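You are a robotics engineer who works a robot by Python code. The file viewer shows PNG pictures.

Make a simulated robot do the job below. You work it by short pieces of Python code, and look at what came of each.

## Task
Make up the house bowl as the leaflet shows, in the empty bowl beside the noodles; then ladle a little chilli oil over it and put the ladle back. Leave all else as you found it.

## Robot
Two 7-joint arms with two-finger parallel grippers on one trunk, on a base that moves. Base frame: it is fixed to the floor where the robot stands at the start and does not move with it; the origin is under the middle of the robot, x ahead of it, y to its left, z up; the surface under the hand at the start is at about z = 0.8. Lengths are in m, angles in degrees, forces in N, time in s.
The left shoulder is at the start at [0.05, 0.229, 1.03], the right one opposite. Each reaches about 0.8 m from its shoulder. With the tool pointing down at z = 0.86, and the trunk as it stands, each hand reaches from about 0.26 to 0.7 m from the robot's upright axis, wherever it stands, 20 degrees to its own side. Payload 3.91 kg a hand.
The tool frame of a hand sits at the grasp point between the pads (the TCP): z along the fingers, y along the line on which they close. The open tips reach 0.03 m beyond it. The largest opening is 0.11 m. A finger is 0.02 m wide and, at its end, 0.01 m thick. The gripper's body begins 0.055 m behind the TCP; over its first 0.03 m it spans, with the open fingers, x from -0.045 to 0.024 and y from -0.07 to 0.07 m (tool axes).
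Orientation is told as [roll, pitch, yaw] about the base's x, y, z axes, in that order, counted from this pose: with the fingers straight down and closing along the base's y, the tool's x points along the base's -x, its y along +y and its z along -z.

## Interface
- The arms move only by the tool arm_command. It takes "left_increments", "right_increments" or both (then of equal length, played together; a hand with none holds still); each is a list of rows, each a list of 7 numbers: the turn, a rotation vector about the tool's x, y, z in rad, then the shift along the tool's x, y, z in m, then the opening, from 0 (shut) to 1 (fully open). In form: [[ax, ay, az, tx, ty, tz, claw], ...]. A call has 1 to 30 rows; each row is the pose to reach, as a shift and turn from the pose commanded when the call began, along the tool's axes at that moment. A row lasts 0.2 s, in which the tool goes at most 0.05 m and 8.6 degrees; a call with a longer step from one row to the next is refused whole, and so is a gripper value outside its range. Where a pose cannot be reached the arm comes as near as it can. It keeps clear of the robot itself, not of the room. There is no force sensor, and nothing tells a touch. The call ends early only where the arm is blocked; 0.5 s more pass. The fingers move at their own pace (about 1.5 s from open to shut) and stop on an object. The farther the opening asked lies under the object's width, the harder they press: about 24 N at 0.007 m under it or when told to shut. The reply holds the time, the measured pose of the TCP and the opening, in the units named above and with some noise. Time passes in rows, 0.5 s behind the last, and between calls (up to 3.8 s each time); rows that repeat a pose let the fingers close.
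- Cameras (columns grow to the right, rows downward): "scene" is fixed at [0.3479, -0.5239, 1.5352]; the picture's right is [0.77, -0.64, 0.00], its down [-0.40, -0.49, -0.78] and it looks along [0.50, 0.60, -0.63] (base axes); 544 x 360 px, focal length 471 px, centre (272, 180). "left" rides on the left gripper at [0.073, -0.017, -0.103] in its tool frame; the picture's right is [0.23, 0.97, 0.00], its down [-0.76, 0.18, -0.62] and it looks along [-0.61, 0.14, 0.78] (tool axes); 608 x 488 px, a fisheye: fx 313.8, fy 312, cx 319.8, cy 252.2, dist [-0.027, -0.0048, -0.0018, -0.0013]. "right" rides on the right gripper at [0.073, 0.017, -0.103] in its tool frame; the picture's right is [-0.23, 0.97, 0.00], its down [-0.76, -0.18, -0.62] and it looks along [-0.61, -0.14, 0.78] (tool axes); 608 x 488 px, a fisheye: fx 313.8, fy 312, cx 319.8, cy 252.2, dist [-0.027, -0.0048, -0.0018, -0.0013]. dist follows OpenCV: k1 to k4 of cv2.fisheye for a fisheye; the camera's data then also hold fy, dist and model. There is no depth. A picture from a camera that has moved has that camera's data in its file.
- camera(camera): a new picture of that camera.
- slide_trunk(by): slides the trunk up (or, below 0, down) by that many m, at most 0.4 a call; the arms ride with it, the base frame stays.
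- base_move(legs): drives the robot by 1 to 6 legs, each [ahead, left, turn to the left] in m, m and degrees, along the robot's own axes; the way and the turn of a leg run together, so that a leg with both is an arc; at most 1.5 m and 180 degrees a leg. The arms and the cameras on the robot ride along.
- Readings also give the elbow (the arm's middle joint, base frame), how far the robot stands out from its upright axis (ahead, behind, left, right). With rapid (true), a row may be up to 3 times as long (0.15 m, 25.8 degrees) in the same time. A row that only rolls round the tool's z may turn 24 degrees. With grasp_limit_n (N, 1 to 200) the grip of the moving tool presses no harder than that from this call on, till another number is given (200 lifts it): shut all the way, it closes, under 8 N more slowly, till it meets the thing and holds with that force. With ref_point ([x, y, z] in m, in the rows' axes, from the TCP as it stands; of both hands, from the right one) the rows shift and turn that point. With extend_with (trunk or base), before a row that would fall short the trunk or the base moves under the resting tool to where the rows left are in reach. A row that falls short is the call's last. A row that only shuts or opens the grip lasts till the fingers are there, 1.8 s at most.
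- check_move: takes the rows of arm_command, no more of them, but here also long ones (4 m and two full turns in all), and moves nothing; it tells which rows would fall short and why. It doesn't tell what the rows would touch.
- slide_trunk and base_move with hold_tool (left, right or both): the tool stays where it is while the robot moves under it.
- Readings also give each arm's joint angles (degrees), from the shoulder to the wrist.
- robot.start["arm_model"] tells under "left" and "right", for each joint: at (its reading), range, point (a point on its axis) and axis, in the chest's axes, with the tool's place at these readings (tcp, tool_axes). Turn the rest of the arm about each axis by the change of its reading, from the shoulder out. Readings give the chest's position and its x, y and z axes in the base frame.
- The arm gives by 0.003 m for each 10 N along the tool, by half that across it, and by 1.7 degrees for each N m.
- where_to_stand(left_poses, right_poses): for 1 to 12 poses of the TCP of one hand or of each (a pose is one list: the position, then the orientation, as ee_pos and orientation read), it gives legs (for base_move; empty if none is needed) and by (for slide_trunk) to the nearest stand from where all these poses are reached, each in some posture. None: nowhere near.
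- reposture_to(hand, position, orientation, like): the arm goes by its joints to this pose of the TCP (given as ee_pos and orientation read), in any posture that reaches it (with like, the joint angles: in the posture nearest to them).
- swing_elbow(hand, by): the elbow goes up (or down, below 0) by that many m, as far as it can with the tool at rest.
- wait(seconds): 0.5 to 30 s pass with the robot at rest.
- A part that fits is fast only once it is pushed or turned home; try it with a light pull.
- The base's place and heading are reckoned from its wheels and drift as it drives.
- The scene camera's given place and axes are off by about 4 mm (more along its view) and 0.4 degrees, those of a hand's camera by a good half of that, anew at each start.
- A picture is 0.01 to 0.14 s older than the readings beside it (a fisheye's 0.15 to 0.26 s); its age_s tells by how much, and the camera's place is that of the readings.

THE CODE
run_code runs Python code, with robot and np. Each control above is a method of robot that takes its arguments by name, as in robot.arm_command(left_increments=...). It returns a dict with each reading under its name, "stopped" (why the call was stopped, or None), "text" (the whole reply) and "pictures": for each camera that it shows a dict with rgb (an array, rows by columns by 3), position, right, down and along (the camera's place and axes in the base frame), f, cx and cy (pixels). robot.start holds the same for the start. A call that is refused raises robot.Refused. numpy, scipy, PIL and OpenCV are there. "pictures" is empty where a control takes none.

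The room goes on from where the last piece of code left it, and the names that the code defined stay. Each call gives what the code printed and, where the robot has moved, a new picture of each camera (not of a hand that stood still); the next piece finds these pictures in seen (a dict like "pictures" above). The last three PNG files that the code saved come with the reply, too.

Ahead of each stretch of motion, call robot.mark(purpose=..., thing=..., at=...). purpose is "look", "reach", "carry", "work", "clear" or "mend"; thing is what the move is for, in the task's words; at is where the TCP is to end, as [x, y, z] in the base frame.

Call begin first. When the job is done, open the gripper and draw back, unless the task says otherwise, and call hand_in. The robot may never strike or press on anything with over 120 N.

Request:
begin()

```text
The code runs in /workdir/runs/start0.
time_s: 0.0
left_ee_pos: [0.5171, 0.2904, 1.1]
left_orientation: [0.0, 0.0, 0.0]
left_opening: 0.1099
left_joint angles: [119.8, 38.4, -91.5, 64.7, -75.2, 115.2, -150.6]
left_elbow: [0.2734, 0.4065, 1.1586]
right_ee_pos: [0.4838, -0.0995, 1.065]
right_orientation: [0.0, 0.0, 0.1]
right_opening: 0.1102
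right_joint angles: [107.3, 21.2, -73.8, 76.1, -78.4, 115.2, -120.1]
right_elbow: [0.3321, -0.3231, 1.1237]
trunk travel left (down, up): [-0.25, 0.253]
robot x, y, heading: [0.0006, 0.0003, -0.3]
stands out: [0.563, 0.295, 0.466, 0.393]
chest position: [0.0001, 0.0003, 1.0296]
chest axes: [[1.0, 0.0, 0.0], [0.0, 1.0, 0.0], [0.0, 0.0, 1.0]]
at 0 s; pictures: scene, right, left
```

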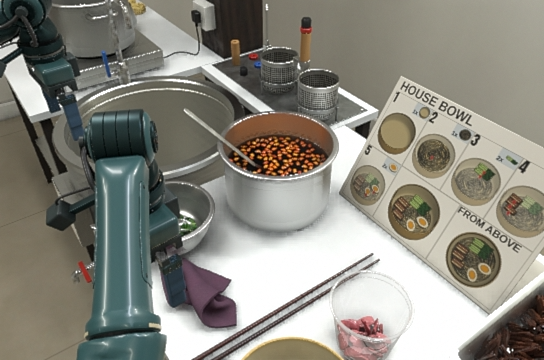

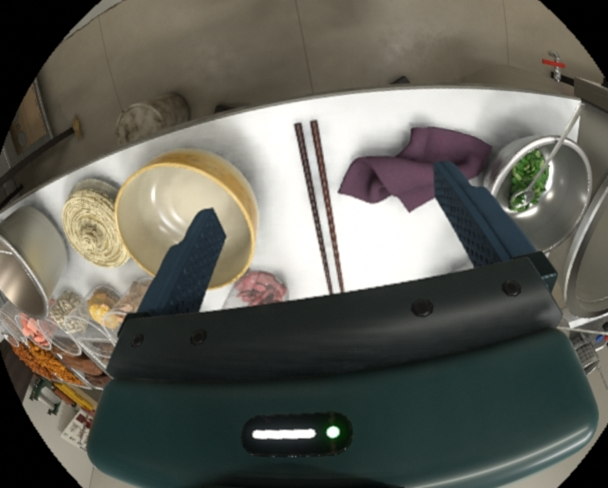

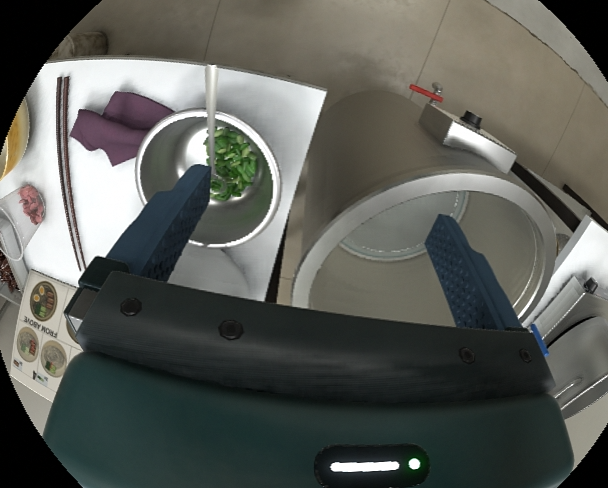

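```python
from PIL import Image
import cv2, json
print(robot.start.keys())
for k,v in robot.start.items():
    if k not in ('pictures','text'): print(k, v)
P=robot.start['pictures']
for k,v in P.items():
    print(k,{a:b for a,b in v.items() if a!='rgb'})
def save(img,name,box=None,s=3):
    im=Image.fromarray(np.asarray(img).astype(np.uint8))
    if box: im=im.crop(box)
    im=im.resize((int(im.width*s),int(im.height*s)),Image.LANCZOS)
    im.save(name)
save(P['scene']['rgb'],'a.png',(330,60,544,330),5)
save(P['right']['rgb'],'b.png',(0,120,304,440),4)
save(P['scene']['rgb'],'c.png',None,2.5)
```

```text
dict_keys(['stopped', 'text', 'time_s', 'left_ee_pos', 'left_orientation', 'left_opening', 'left_joint angles', 'left_elbow', 'right_ee_pos', 'right_orientation', 'right_opening', 'right_joint angles', 'right_elbow', 'trunk travel left (down, up)', 'robot x, y, heading', 'stands out', 'chest position', 'chest axes', 'pictures', 'arm_model'])
stopped None
time_s 0.0
left_ee_pos [0.5171, 0.2904, 1.1]
left_orientation [0.0, 0.0, 0.0]
left_opening 0.1099
left_joint angles [119.8, 38.4, -91.5, 64.7, -75.2, 115.2, -150.6]
left_elbow [0.2734, 0.4065, 1.1586]
right_ee_pos [0.4838, -0.0995, 1.065]
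right_orientation [0.0, 0.0, 0.1]
right_opening 0.1102
right_joint angles [107.3, 21.2, -73.8, 76.1, -78.4, 115.2, -120.1]
right_elbow [0.3321, -0.3231, 1.1237]
trunk travel left (down, up) [-0.25, 0.253]
robot x, y, heading [0.0006, 0.0003, -0.3]
stands out [0.563, 0.295, 0.466, 0.393]
chest position [0.0001, 0.0003, 1.0296]
chest axes [[1.0, 0.0, 0.0], [0.0, 1.0, 0.0], [0.0, 0.0, 1.0]]
arm_model {'left': {'at': [119.82, 38.36, -91.48, 64.74, -75.2, 115.16, -150.55], 'range': [[-66.0, 170.0], [-23.0, 147.0], [-147.0, 147.0], [2.0, 144.0], [-164.0, 164.0], [-115.0, 115.0], [-172.0, 172.0]], 'point': [[0.05, 0.1646, 0.0], [0.05, 0.229, 0.0], [0.1133, 0.2867, 0.0363], [0.2719, 0.4057, 0.1266], [0.3552, 0.381, 0.172], [0.5161, 0.2903, 0.2588], [0.5161, 0.2903, 0.2038]], 'axis': [[0.0, -1.0, 0.0], [-0.4973, 0.0, 0.8676], [-0.6803, -0.6205, -0.39], [0.4832, 0.0203, -0.8753], [-0.7886, 0.4442, -0.4251], [0.491, 0.8711, -0.0006], [0.0003, 0.0005, 1.0]], 'slides': [False, False, False, False, False, False, False], 'tcp': [0.5161, 0.2902, 0.0688], 'tool_axes': [[-1.0, -0.0007, 0.0003], [-0.0007, 1.0, -0.0005], [-0.0003, -0.0005, -1.0]]}, 'right': {'at': [107.35, 21.18, -73.81, 76.12, -78.43, 115.16, -120.15], 'range': [[-66.0, 170.0], [-23.0, 147.0], [-147.0, 147.0], [2.0, 144.0], [-164.0, 164.0], [-115.0, 115.0], [-172.0, 172.0]], 'point': [[0.05, -0.1646, 0.0], [0.05, -0.229, 0.0], [0.1328, -0.2626, 0.0259], [0.3309, -0.3231, 0.0936], [0.3906, -0.2592, 0.1381], [0.4832, -0.0996, 0.2249], [0.4832, -0.0995, 0.1699]], 'axis': [[0.0, -1.0, 0.0], [0.2982, 0.0, -0.9545], [0.8901, -0.3612, 0.2781], [-0.3825, -0.26, 0.8866], [0.4542, 0.7827, 0.4255], [-0.865, 0.5018, 0.0001], [0.0, 0.0003, -1.0]], 'slides': [False, False, False, False, False, False, False], 'tcp': [0.4832, -0.0995, 0.0349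], 'tool_axes': [[-1.0, -0.0004, 0.0], [-0.0004, 1.0, 0.0003], [0.0, 0.0003, -1.0]]}}
scene {'position': array([ 0.3479, -0.5239,  1.5352]), 'right': array([ 0.7691, -0.6391,  0.    ]), 'down': array([-0.4035, -0.4855, -0.7755]), 'along': array([ 0.4957,  0.5964, -0.6313]), 'f': 470.6, 'cx': 272.0, 'cy': 180.0, 'age_s': 0.111}
right {'position': array([ 0.4102, -0.0822,  1.1678]), 'right': array([2.260e-01, 9.741e-01, 1.000e-04]), 'down': array([ 0.7612, -0.1767,  0.6241]), 'along': array([ 0.6079, -0.1409, -0.7814]), 'f': 313.8, 'cx': 319.8, 'cy': 252.2, 'fy': 312.0, 'dist': array([-0.027 , -0.0048, -0.0018, -0.0013]), 'model': 'fisheye', 'age_s': 0.239}
left {'position': array([0.4429, 0.2739, 1.2016]), 'right': array([-0.2283,  0.9736, -0.0021]), 'down': array([0.761 , 0.1798, 0.6234]), 'along': array([ 0.6072,  0.1407, -0.7819]), 'f': 313.8, 'cx': 319.8, 'cy': 252.2, 'fy': 312.0, 'dist': array([-0.027 , -0.0048, -0.0018, -0.0013]), 'model': 'fisheye', 'age_s': 0.201}
at 0 s; pictures: a.png, b.png, c.png
```

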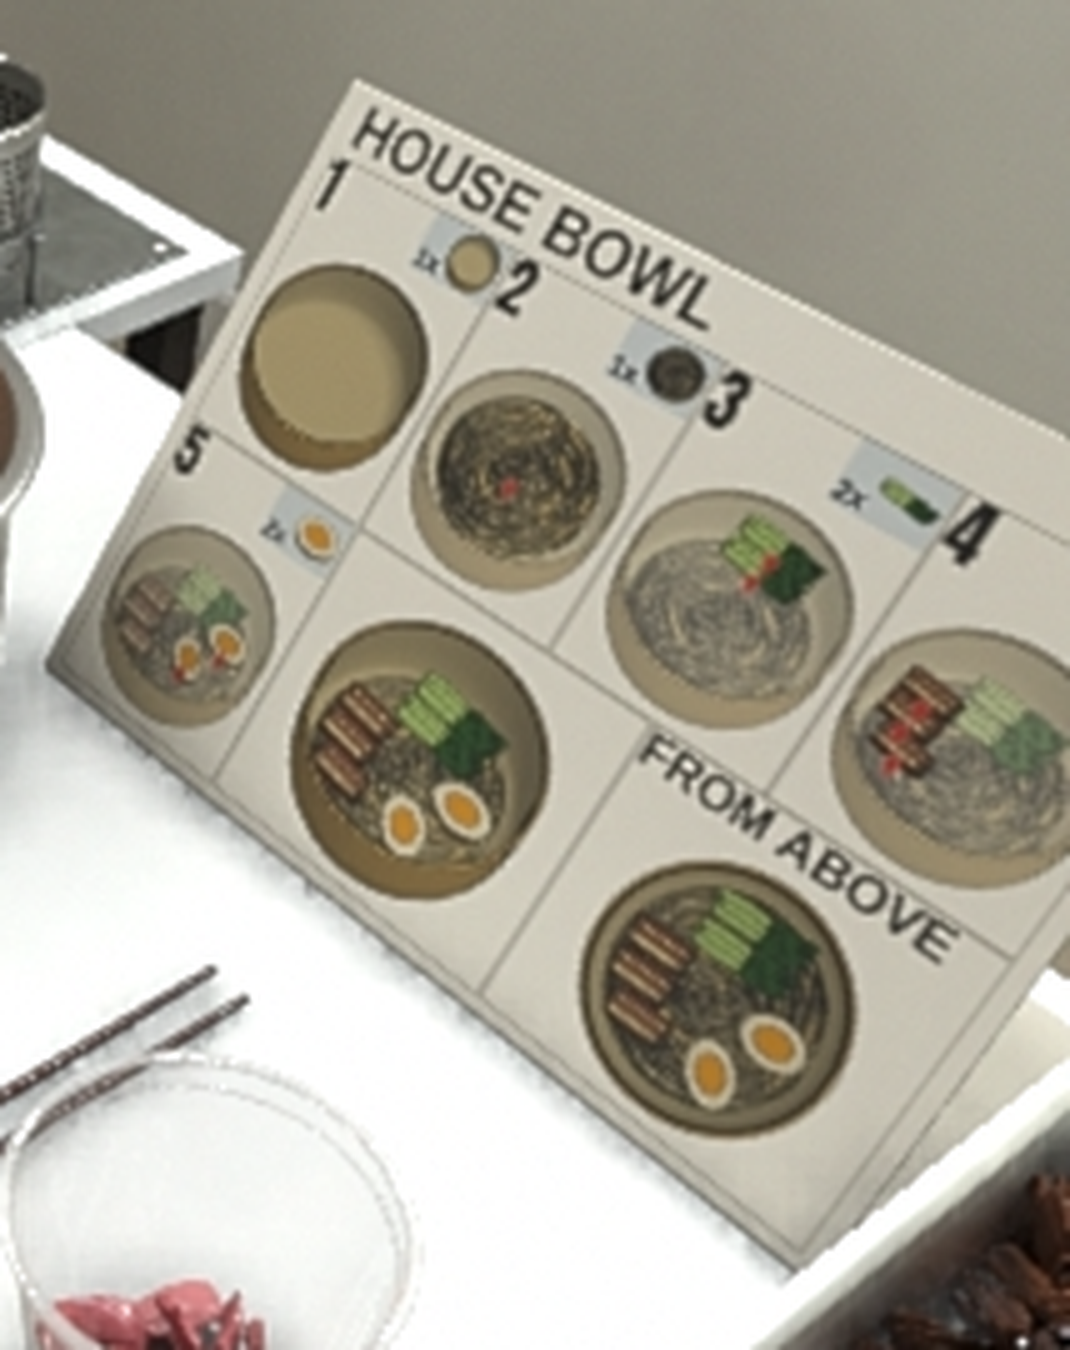

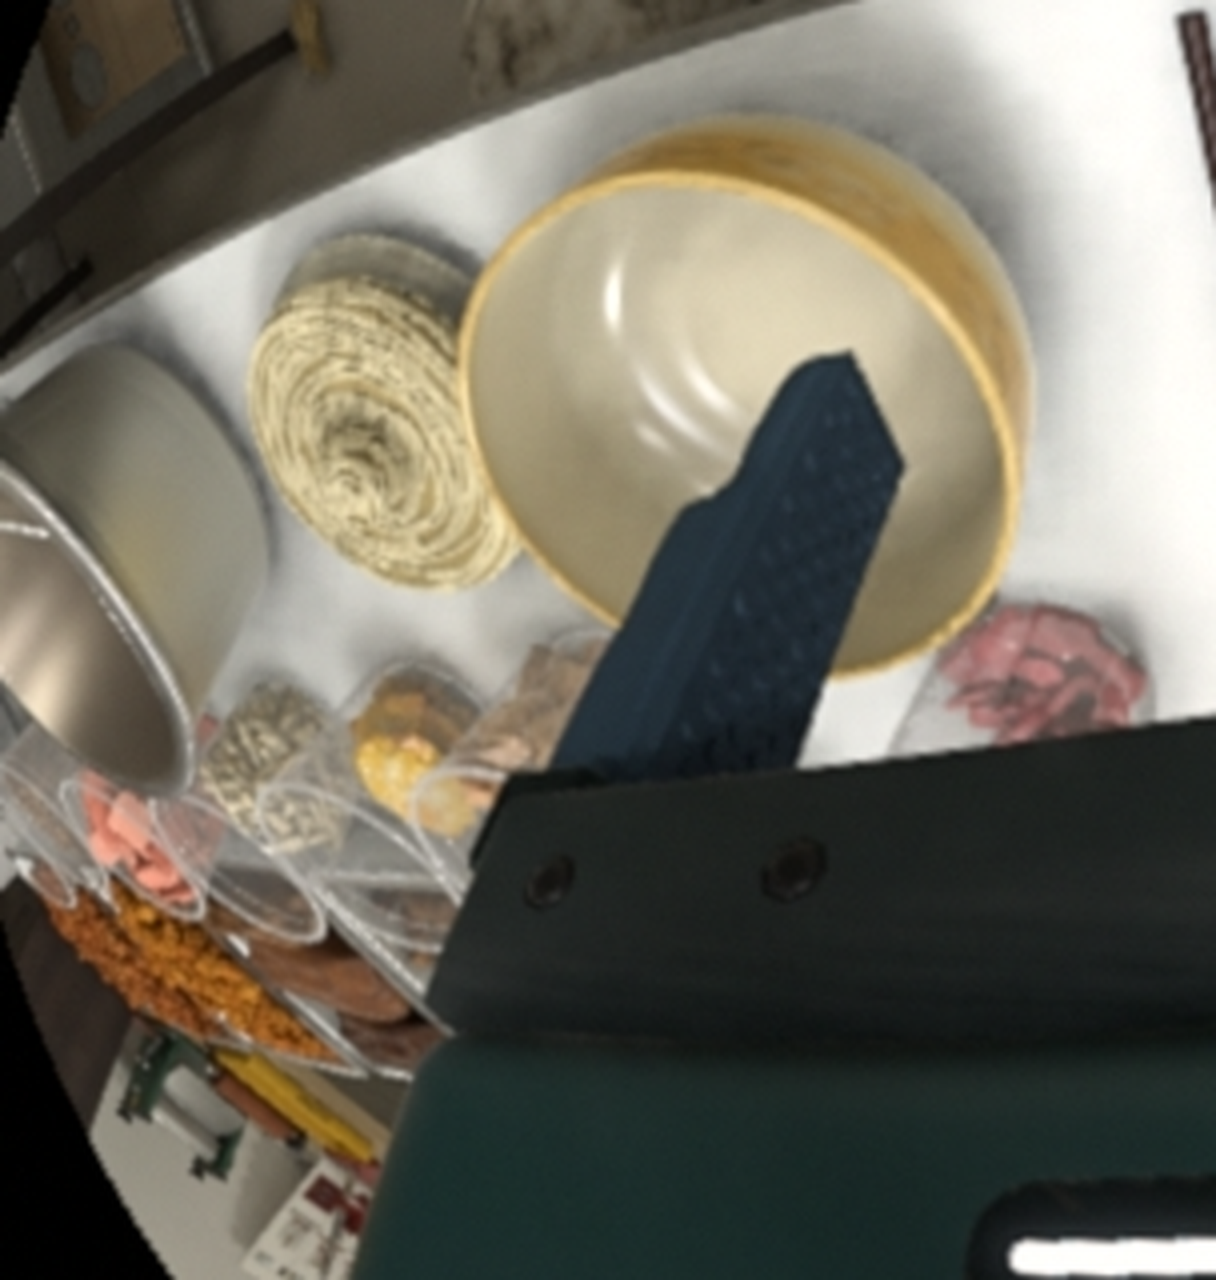

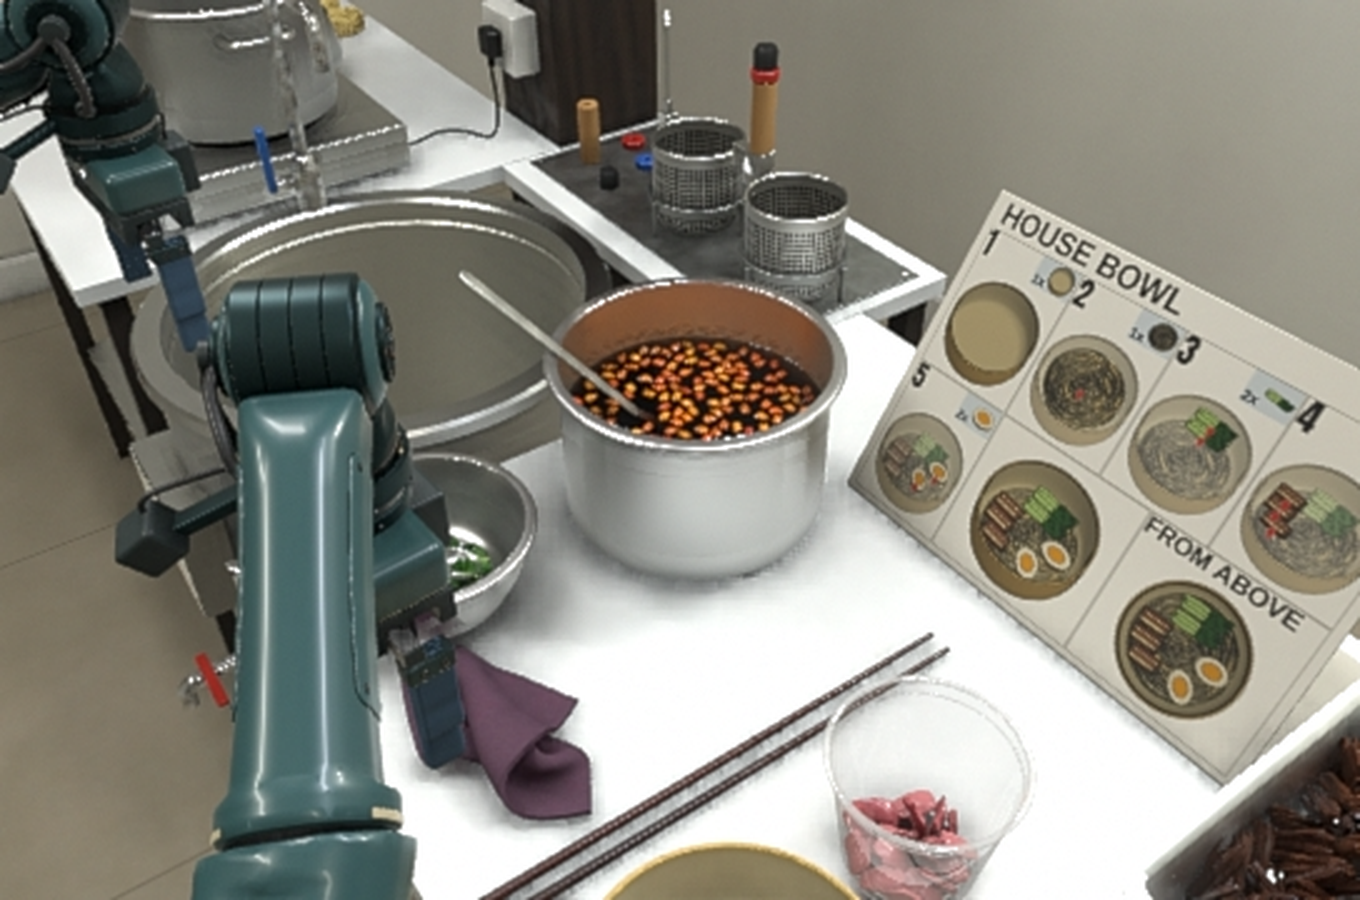

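```python
from scipy.spatial.transform import Rotation as Rot
def ray(cam,u,v):
    u=np.atleast_1d(np.asarray(u,float)); v=np.atleast_1d(np.asarray(v,float))
    if cam.get('model')=='fisheye':
        x=(u-cam['cx'])/cam['f']; y=(v-cam['cy'])/cam['fy']
        td=np.hypot(x,y); k=cam['dist']; th=td.copy()
        for i in range(30):
            t2=th*th
            f=th*(1+k[0]*t2+k[1]*t2**2+k[2]*t2**3+k[3]*t2**4)-td
            df=1+3*k[0]*t2+5*k[1]*t2**2+7*k[2]*t2**3+9*k[3]*t2**4
            th=th-f/df
        s=np.sin(th)/np.maximum(td,1e-9)
        d=np.stack([x*s,y*s,np.cos(th)],-1)
    else:
        d=np.stack([(u-cam['cx'])/cam['f'],(v-cam['cy'])/cam['f'],np.ones_like(u)],-1)
    R=np.stack([cam['right'],cam['down'],cam['along']],1)
    w=d@R.T
    return w/np.linalg.norm(w,axis=-1,keepdims=True)
def proj(cam,p):
    p=np.asarray(p,float)
    R=np.stack([cam['right'],cam['down'],cam['along']],1)
    d=(p-np.asarray(cam['position']))@R
    if cam.get('model')=='fisheye':
        r=np.hypot(d[...,0],d[...,1]); th=np.arctan2(r,d[...,2]); k=cam['dist']; t2=th*th
        td=th*(1+k[0]*t2+k[1]*t2**2+k[2]*t2**3+k[3]*t2**4)
        td=np.where(th>1.45,10,td)
        s=td/np.maximum(r,1e-9)
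        return np.stack([cam['cx']+cam['f']*d[...,0]*s,cam['cy']+cam['fy']*d[...,1]*s],-1)
    z=np.where(d[...,2]>1e-3,d[...,2],1e-3)
    return np.stack([cam['cx']+cam['f']*d[...,0]/z,cam['cy']+cam['f']*d[...,1]/z],-1)
def onz(cam,u,v,z):
    d=ray(cam,u,v); o=np.asarray(cam['position'])
    t=(z-o[2])/d[:,2]
    r=o+d*t[:,None]
    return r[0] if len(r)==1 else r
def tri(obs):
    A=np.zeros((3,3)); b=np.zeros(3)
    for cam,u,v in obs:
        d=ray(cam,u,v)[0]; M=np.eye(3)-np.outer(d,d); A+=M; b+=M@np.asarray(cam['position'])
    p=np.linalg.solve(A,b)
    res=[float(np.linalg.norm(proj(cam,p)-[u,v])) for cam,u,v in obs]
    return p,np.round(res,1)
def ortho(cam,z,x0,x1,y0,y1,name=None,res=0.001,grid=0.05):
    # picture: up = +x, left = +y
    xs=np.arange(x1,x0,-res); ys=np.arange(y1,y0,-res)
    X,Y=np.meshgrid(xs,ys,indexing='ij')
    uv=proj(cam,np.stack([X,Y,np.full_like(X,z)],-1)).astype(np.float32)
    im=cv2.remap(np.ascontiguousarray(cam['rgb']).astype(np.uint8),uv[...,0],uv[...,1],cv2.INTER_CUBIC)
    if grid:
        ov=im.copy()
        for x in np.arange(np.ceil(x0/grid)*grid,x1,grid):
            r=int(round((x1-x)/res)); cv2.line(ov,(0,r),(im.shape[1],r),(0,255,255),1)
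        for y in np.arange(np.ceil(y0/grid)*grid,y1,grid):
            c=int(round((y1-y)/res)); cv2.line(ov,(c,0),(c,im.shape[0]),(0,255,255),1)
        im=cv2.addWeighted(ov,0.3,im,0.7,0)
        for x in np.arange(np.ceil(x0/grid)*grid,x1,grid):
            r=int(round((x1-x)/res)); cv2.putText(im,'%.2f'%x,(2,r-2),0,0.4,(255,0,0),1)
        for y in np.arange(np.ceil(y0/grid)*grid,y1,grid):
            c=int(round((y1-y)/res)); cv2.putText(im,'%.2f'%y,(c+2,12),0,0.4,(255,0,0),1)
    if name: Image.fromarray(im).save(name)
    return im
def view(cam,target,fov=40,name=None,n=900,up=(0,0,1)):
    o=np.asarray(cam['position']); a=np.asarray(target,float)-o; a/=np.linalg.norm(a)
    r=np.cross(a,up); r/=np.linalg.norm(r); d=np.cross(a,r)
    f=n/2/np.tan(np.radians(fov/2))
    U,V=np.meshgrid(np.arange(n)-n/2,np.arange(n)-n/2)
    D=a+U[...,None]/f*r+V[...,None]/f*d
    uv=proj(cam,o+D).astype(np.float32)
    im=cv2.remap(np.ascontiguousarray(cam['rgb']).astype(np.uint8),uv[...,0],uv[...,1],cv2.INTER_CUBIC)
    if name: Image.fromarray(im).save(name)
    return dict(rgb=im,position=o,right=r,down=d,along=a,f=f,cx=n/2,cy=n/2)
P0=P
ortho(P['right'],0.8,0.2,1.0,-1.2,0.3,'a.png',res=0.0012,grid=0.1)
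ortho(P['scene'],0.8,0.2,1.2,-0.6,0.6,'b.png',res=0.0012,grid=0.1)
ortho(P['left'],0.8,0.2,1.0,-0.6,0.6,'c.png',res=0.0012,grid=0.1)
```

```text
at 0 s; pictures: a.png, b.png, c.png
```

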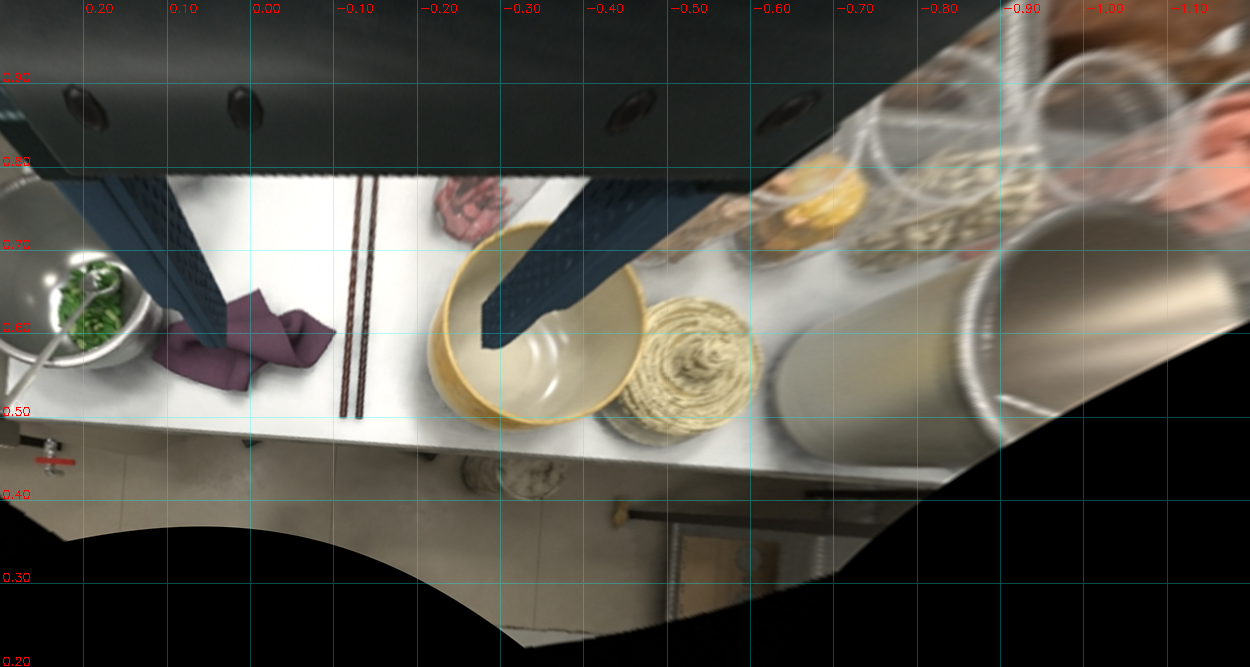

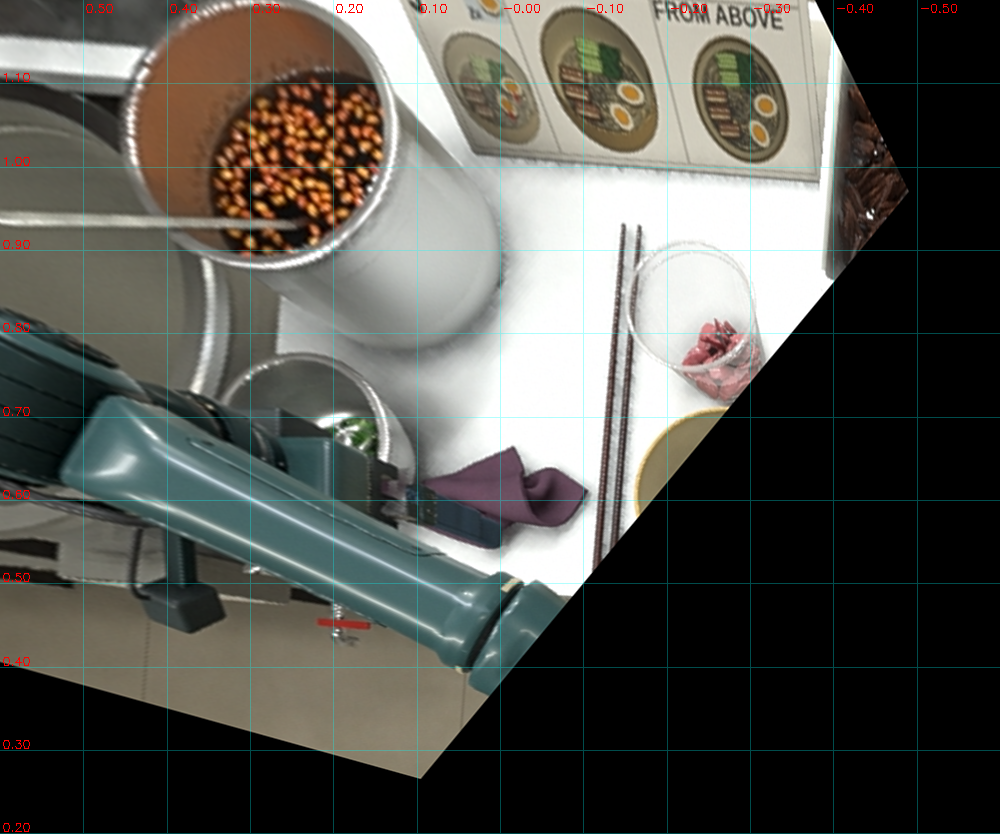

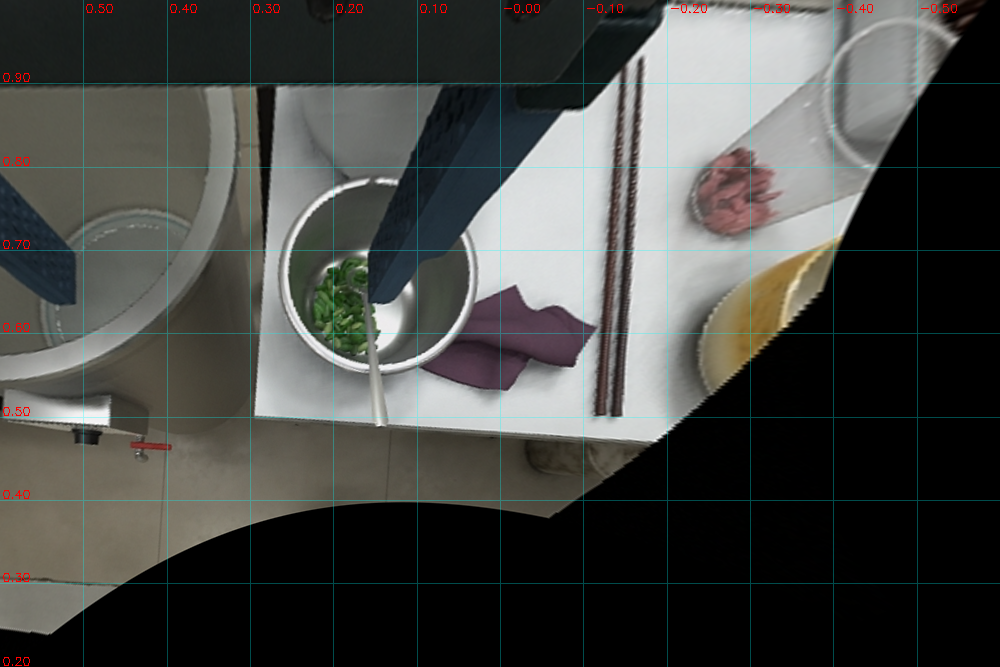

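```python
view(P['right'],(0.9,-1.0,0.85),60,'a.png',1000)
view(P['left'],(0.7,1.0,0.8),70,'b.png',1000)
view(P['left'],(0.9,-0.3,0.85),50,'c.png',1000)
```

```text
at 0 s; pictures: a.png, b.png, c.png
```

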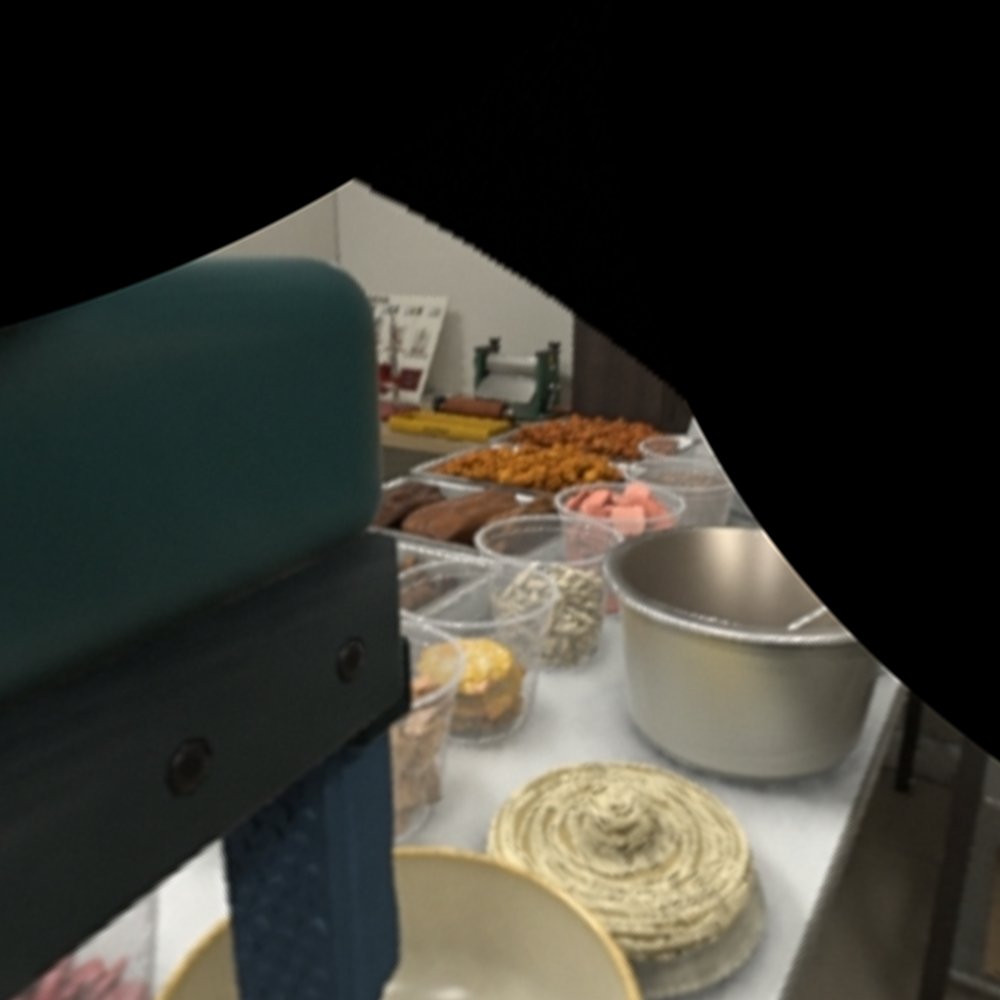

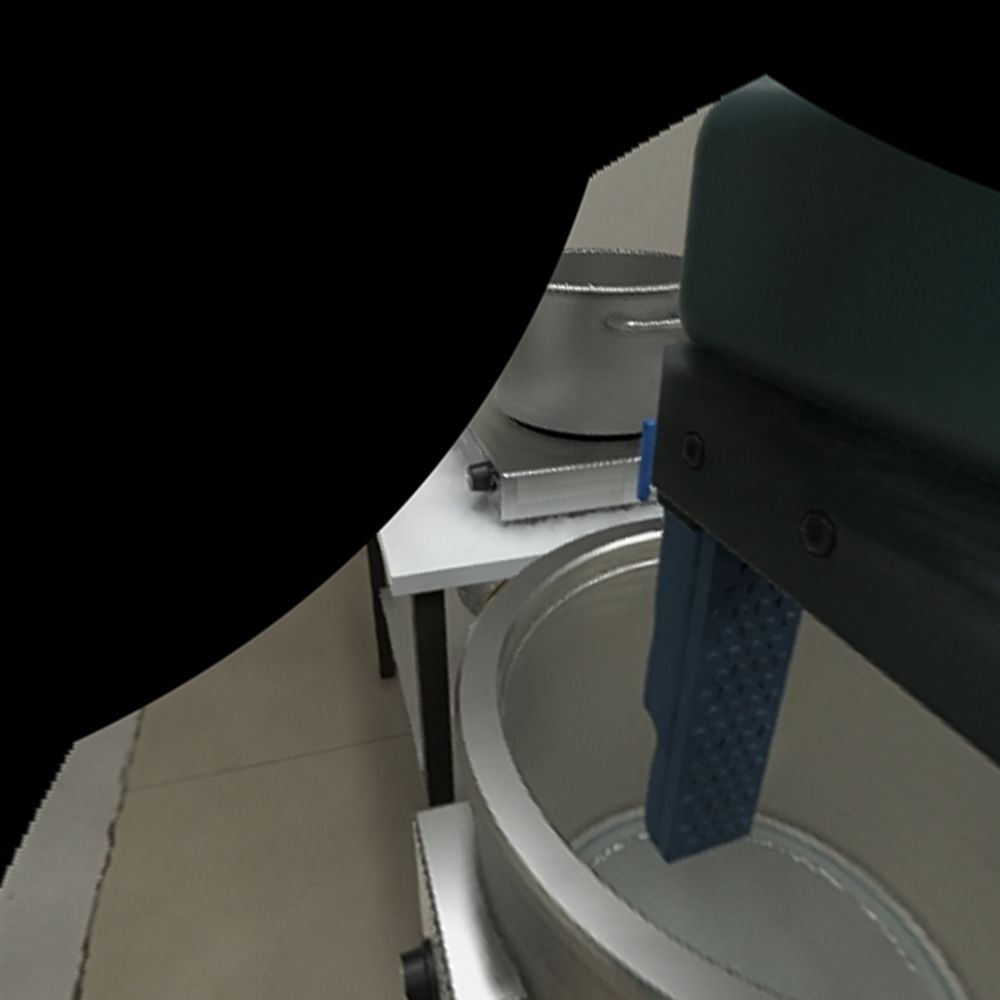

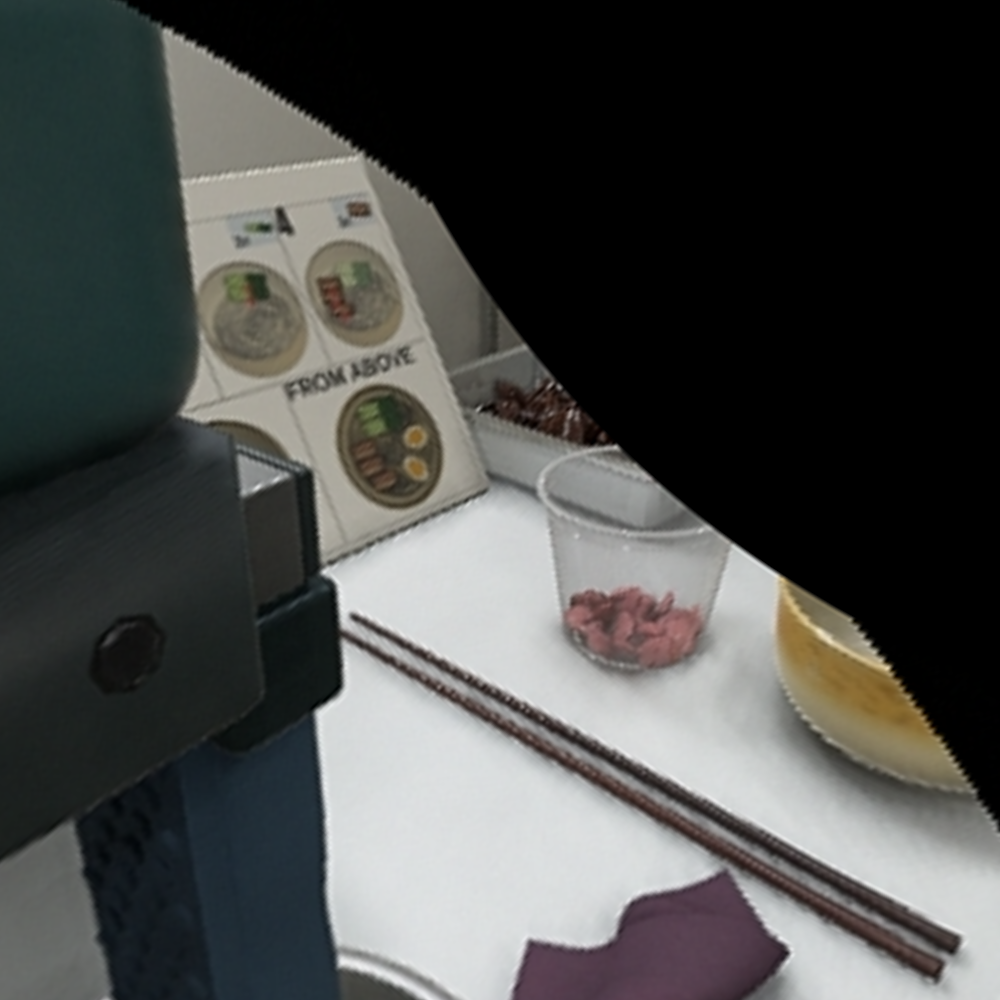

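```python
S=P['scene']
bl=onz(S,330+48/5,60+665/5,0.8); br=onz(S,330+797/5,60+1275/5,0.8)
print(bl,br,np.linalg.norm(bl-br))
e=(br-bl)/np.linalg.norm(br-bl)
d=ray(S,330+357/5,60+78/5)[0]; o=S['position']
t=((bl-o)@e)/(d@e); tl=o+d*t; print(tl,np.linalg.norm(tl-bl))
up=(tl-bl); H=np.linalg.norm(up); up/=H; W=np.linalg.norm(br-bl)
def leaf(cams,res=0.0003,box=None):
    a0,a1,b0,b1=box or (-0.01,W+0.01,-0.01,H+0.01)
    A,B=np.meshgrid(np.arange(a0,a1,res),np.arange(b1,b0,-res))
    pts=bl+A[...,None]*e+B[...,None]*up
    ims=[]
    for cam in cams:
        uv=proj(cam,pts).astype(np.float32)
        ims.append(cv2.remap(np.ascontiguousarray(cam['rgb']).astype(np.uint8),uv[...,0],uv[...,1],cv2.INTER_CUBIC).astype(float))
    return np.mean(ims,0).astype(np.uint8)
cams=[robot.camera(camera='scene')['pictures']['scene'] for i in range(6)]
Image.fromarray(leaf(cams)).save('a.png')
Image.fromarray(leaf(cams,0.00013,(0.265,0.405,0.0,0.14))).save('b.png')
```

```text
[1.01811967 0.02934947 0.8       ] [ 0.98103843 -0.38449678  0.8       ] 0.41550419967474456
[1.16258346 0.0164053  1.06556918] 0.3025959825601609
at 0 s; pictures: a.png, b.png
```

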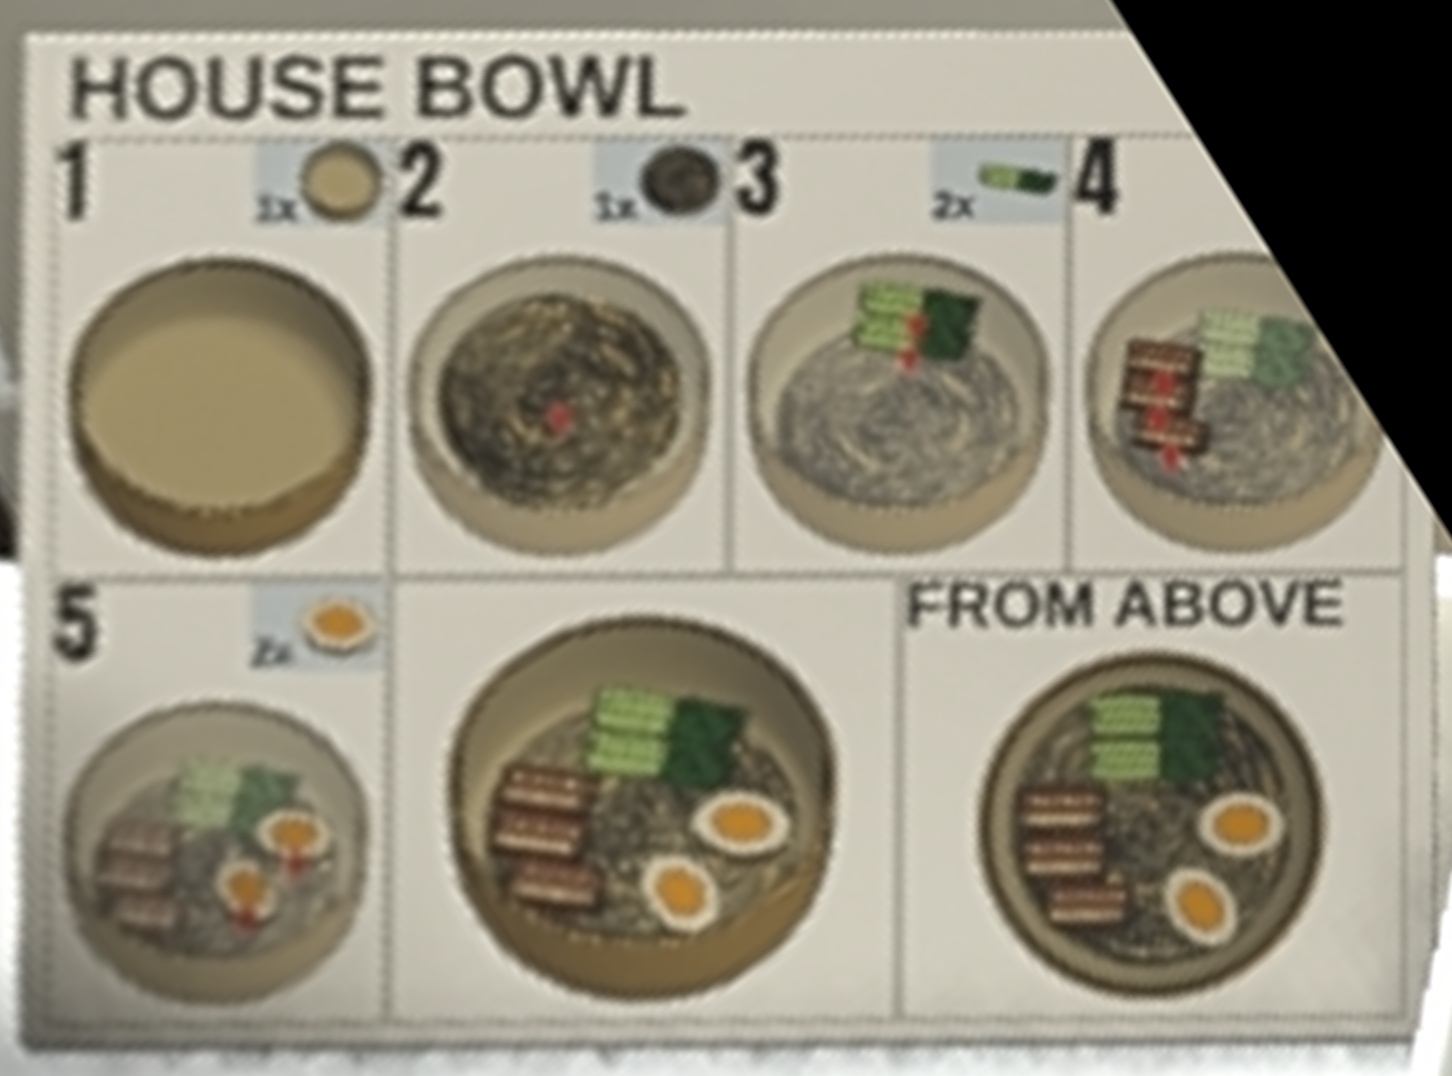

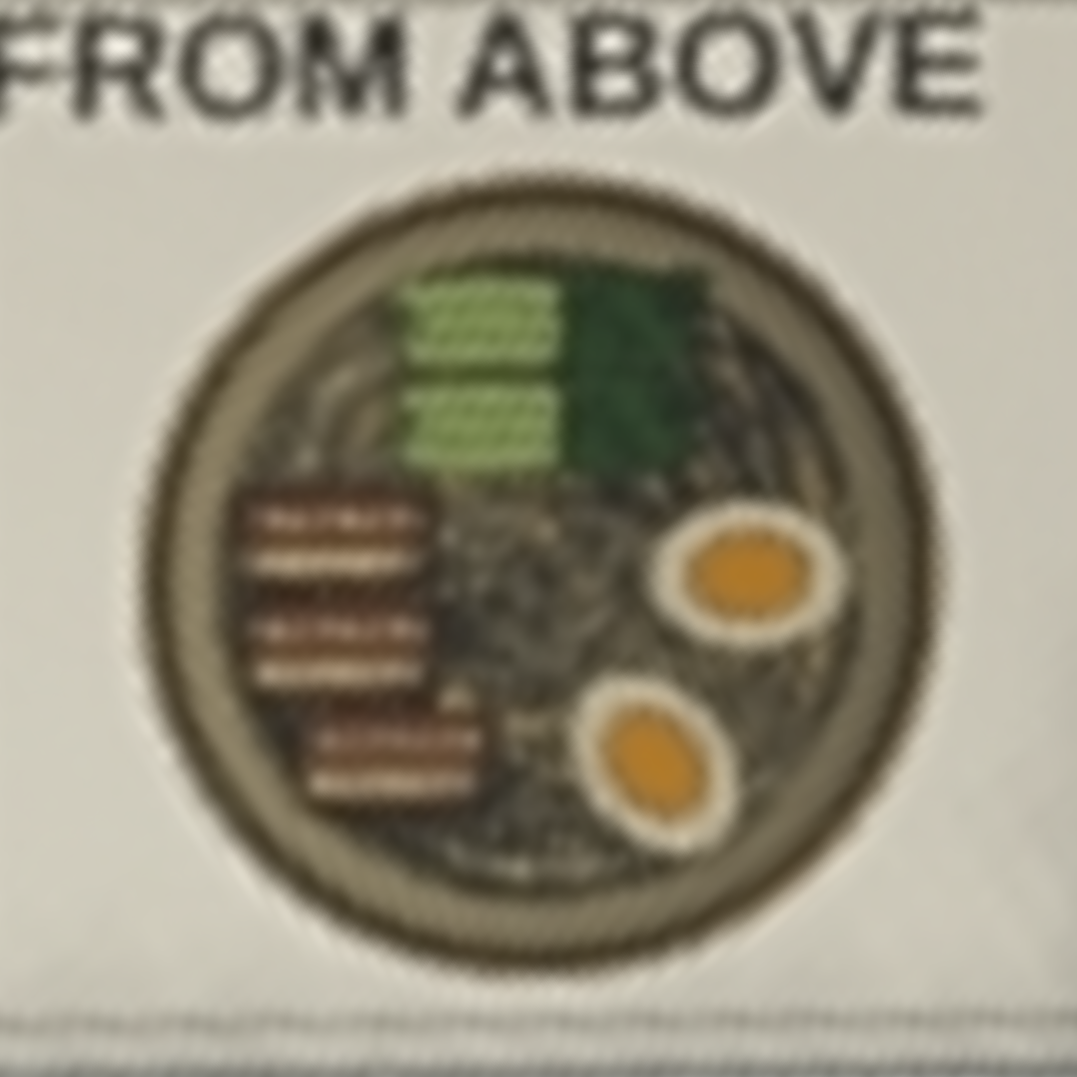

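```python
from scipy.interpolate import PchipInterpolator, CubicSpline
from scipy.spatial.transform import Slerp, RotationSpline
R0=np.diag([-1.,1,-1])
def RR(o): return Rot.from_euler('xyz',o,degrees=True).as_matrix()@R0
def EU(R): return Rot.from_matrix(R@R0.T).as_euler('xyz',degrees=True)
ST={'last':robot.start}
CMD={}
def sync(r,hands=('left','right'),grip=False):
    for h in hands:
        g=CMD[h][2] if (h in CMD and not grip) else min(1,r[h+'_opening']/0.11)
        CMD[h]=(np.array(r[h+'_ee_pos'],float),RR(r[h+'_orientation']),g)
sync(robot.start); 
for h in CMD: CMD[h]=(CMD[h][0],CMD[h][1],1.0)
def asR(o):
    o=np.asarray(o,float)
    return o if o.shape==(3,3) else RR(o)
def path(hand,wps,v=0.04,w=7.0,start=None,ease=True,n=None):
    """wps: list of (pos, ori, opening[0..1] or None, [speed]); smooth path -> list of (p,R,g)"""
    p0,Rs,g0=start or CMD[hand]
    ps=[p0]; Rl=[Rs]; gs=[g0]; ts=[0.]
    for wp in wps:
        p=np.array(wp[0],float) if wp[0] is not None else ps[-1]
        R=asR(wp[1]) if wp[1] is not None else Rl[-1]
        g=wp[2] if len(wp)>2 and wp[2] is not None else gs[-1]
        vv=wp[3] if len(wp)>3 else v
        ang=np.degrees(Rot.from_matrix(Rl[-1].T@R).magnitude())
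        dt=max(np.linalg.norm(p-ps[-1])/vv,ang/w,0.5)
        ps.append(p);Rl.append(R);gs.append(g);ts.append(ts[-1]+dt)
    ts=np.array(ts); ps=np.array(ps)
    fp=PchipInterpolator(ts,ps) if len(ts)>2 else (lambda t: ps[0]+np.outer(t/ts[-1],ps[1]-ps[0]))
    sl=Slerp(ts,Rot.from_matrix(np.array(Rl)))
    N=n or int(np.ceil(ts[-1]+(1 if ease else 0)))
    while True:
        s=np.arange(1,N+1)/N
        if ease and N>=4:
            a=min(0.4,1.5/N); vm=1/(1-a)
            s=np.where(s<a,vm*s*s/(2*a),np.where(s>1-a,1-vm*(1-s)**2/(2*a),vm*(s-a/2)))
        t=np.clip(s*ts[-1],0,ts[-1])
        Pp=fp(t); Rr=sl(t).as_matrix(); G=np.interp(t,ts,gs)
        pa=np.vstack([p0,Pp]); Ra=Rot.from_matrix(np.concatenate([[Rs],Rr]))
        if np.linalg.norm(np.diff(pa,axis=0),axis=1).max()<0.0495 and np.degrees((Ra[:-1].inv()*Ra[1:]).magnitude()).max()<8.5: break
        N+=1
    return [(Pp[i],Rr[i],float(G[i])) for i in range(N)]
def rows_of(hand,pl,start=None):
    p0,Rs,_=start or CMD[hand]
    return [[*map(float,Rot.from_matrix(Rs.T@R).as_rotvec()),*map(float,Rs.T@(p-p0)),float(np.clip(g,0,1))] for p,R,g in pl]
def show(r):
    for k in ('stopped','time_s','left_ee_pos','left_orientation','left_opening','right_ee_pos','right_orientation','right_opening','right_joint angles','left_joint angles','right_elbow','left_elbow','robot x, y, heading','chest position'):
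        if k in r: print(k,r[k],end=' | ')
    print()
def play(hand,pl,**kw):
    r=None
    for i in range(0,len(pl),30):
        ch=pl[i:i+30]
        r=robot.arm_command(**{hand+'_increments':rows_of(hand,ch)},**kw)
        ST['last']=r
        CMD[hand]=ch[-1]
        ep=np.array(r[hand+'_ee_pos'])-ch[-1][0]; ea=np.degrees(Rot.from_matrix(RR(r[hand+'_orientation']).T@ch[-1][1]).magnitude())
        if r['stopped'] or np.linalg.norm(ep)>0.006 or ea>3:
            print('OFF',r['stopped'],ep,ea); print(r['text']); sync(r,(hand,)); ST['ok']=False; return r
    ST['ok']=True
    print(hand,'t',r['time_s'],r[hand+'_ee_pos'],r[hand+'_orientation'],'open',r[hand+'_opening'],'err',np.round(ep,4),round(ea,1),'q',r[hand+'_joint angles'],'chest z',r['chest position'][2])
    return r
def chk(hand,pl):
    if len(pl)>30:
        idx=np.unique(np.linspace(0,len(pl)-1,30).round().astype(int)); pl=[pl[i] for i in idx]
    r=robot.check_move(**{hand+'_increments':rows_of(hand,pl)})
    print(r['text'])
    return r
pl=path('right',[((0.55,-0.45,1.2),(0,-25,-55),0.6)])
print(len(pl)); r=chk('right',pl)
print([m for m in dir(robot) if not m.startswith('_')])
```

```text
11
every row is in reach
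['Refused', 'start']
at 0 s; pictures: scene
```

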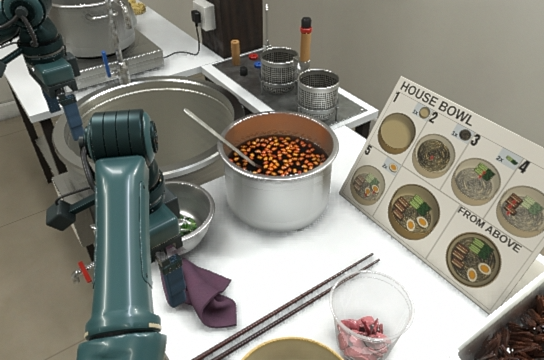

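```python
pl=path('right',[((0.55,-0.45,1.2),(0,-25,-55),1.0)])
robot.mark(purpose='look',thing='noodles and toppings for the house bowl',at=[0.55,-0.45,1.2])
r=play('right',pl)
print(r['pictures'].keys())
def cam(name): return robot.camera(camera=name)['pictures'][name]
C1=cam('right'); S1=cam('scene')
ortho(C1,0.8,0.2,1.3,-1.8,-0.2,'a.png',res=0.0012,grid=0.1)
save(C1['rgb'],'b.png',(0,0,608,330),2.5)
```

```text
right t 2.7 [0.5488, -0.4499, 1.2003] [-0.1, -24.8, -54.9] open 0.1102 err [-0.0012  0.0001  0.0003] 0.2 q [134.8, 33.1, -113.6, 38.8, -90.3, 105.6, -130.1] chest z 1.0299
dict_keys([])
at 3 s; pictures: scene, right, a.png, b.png
```

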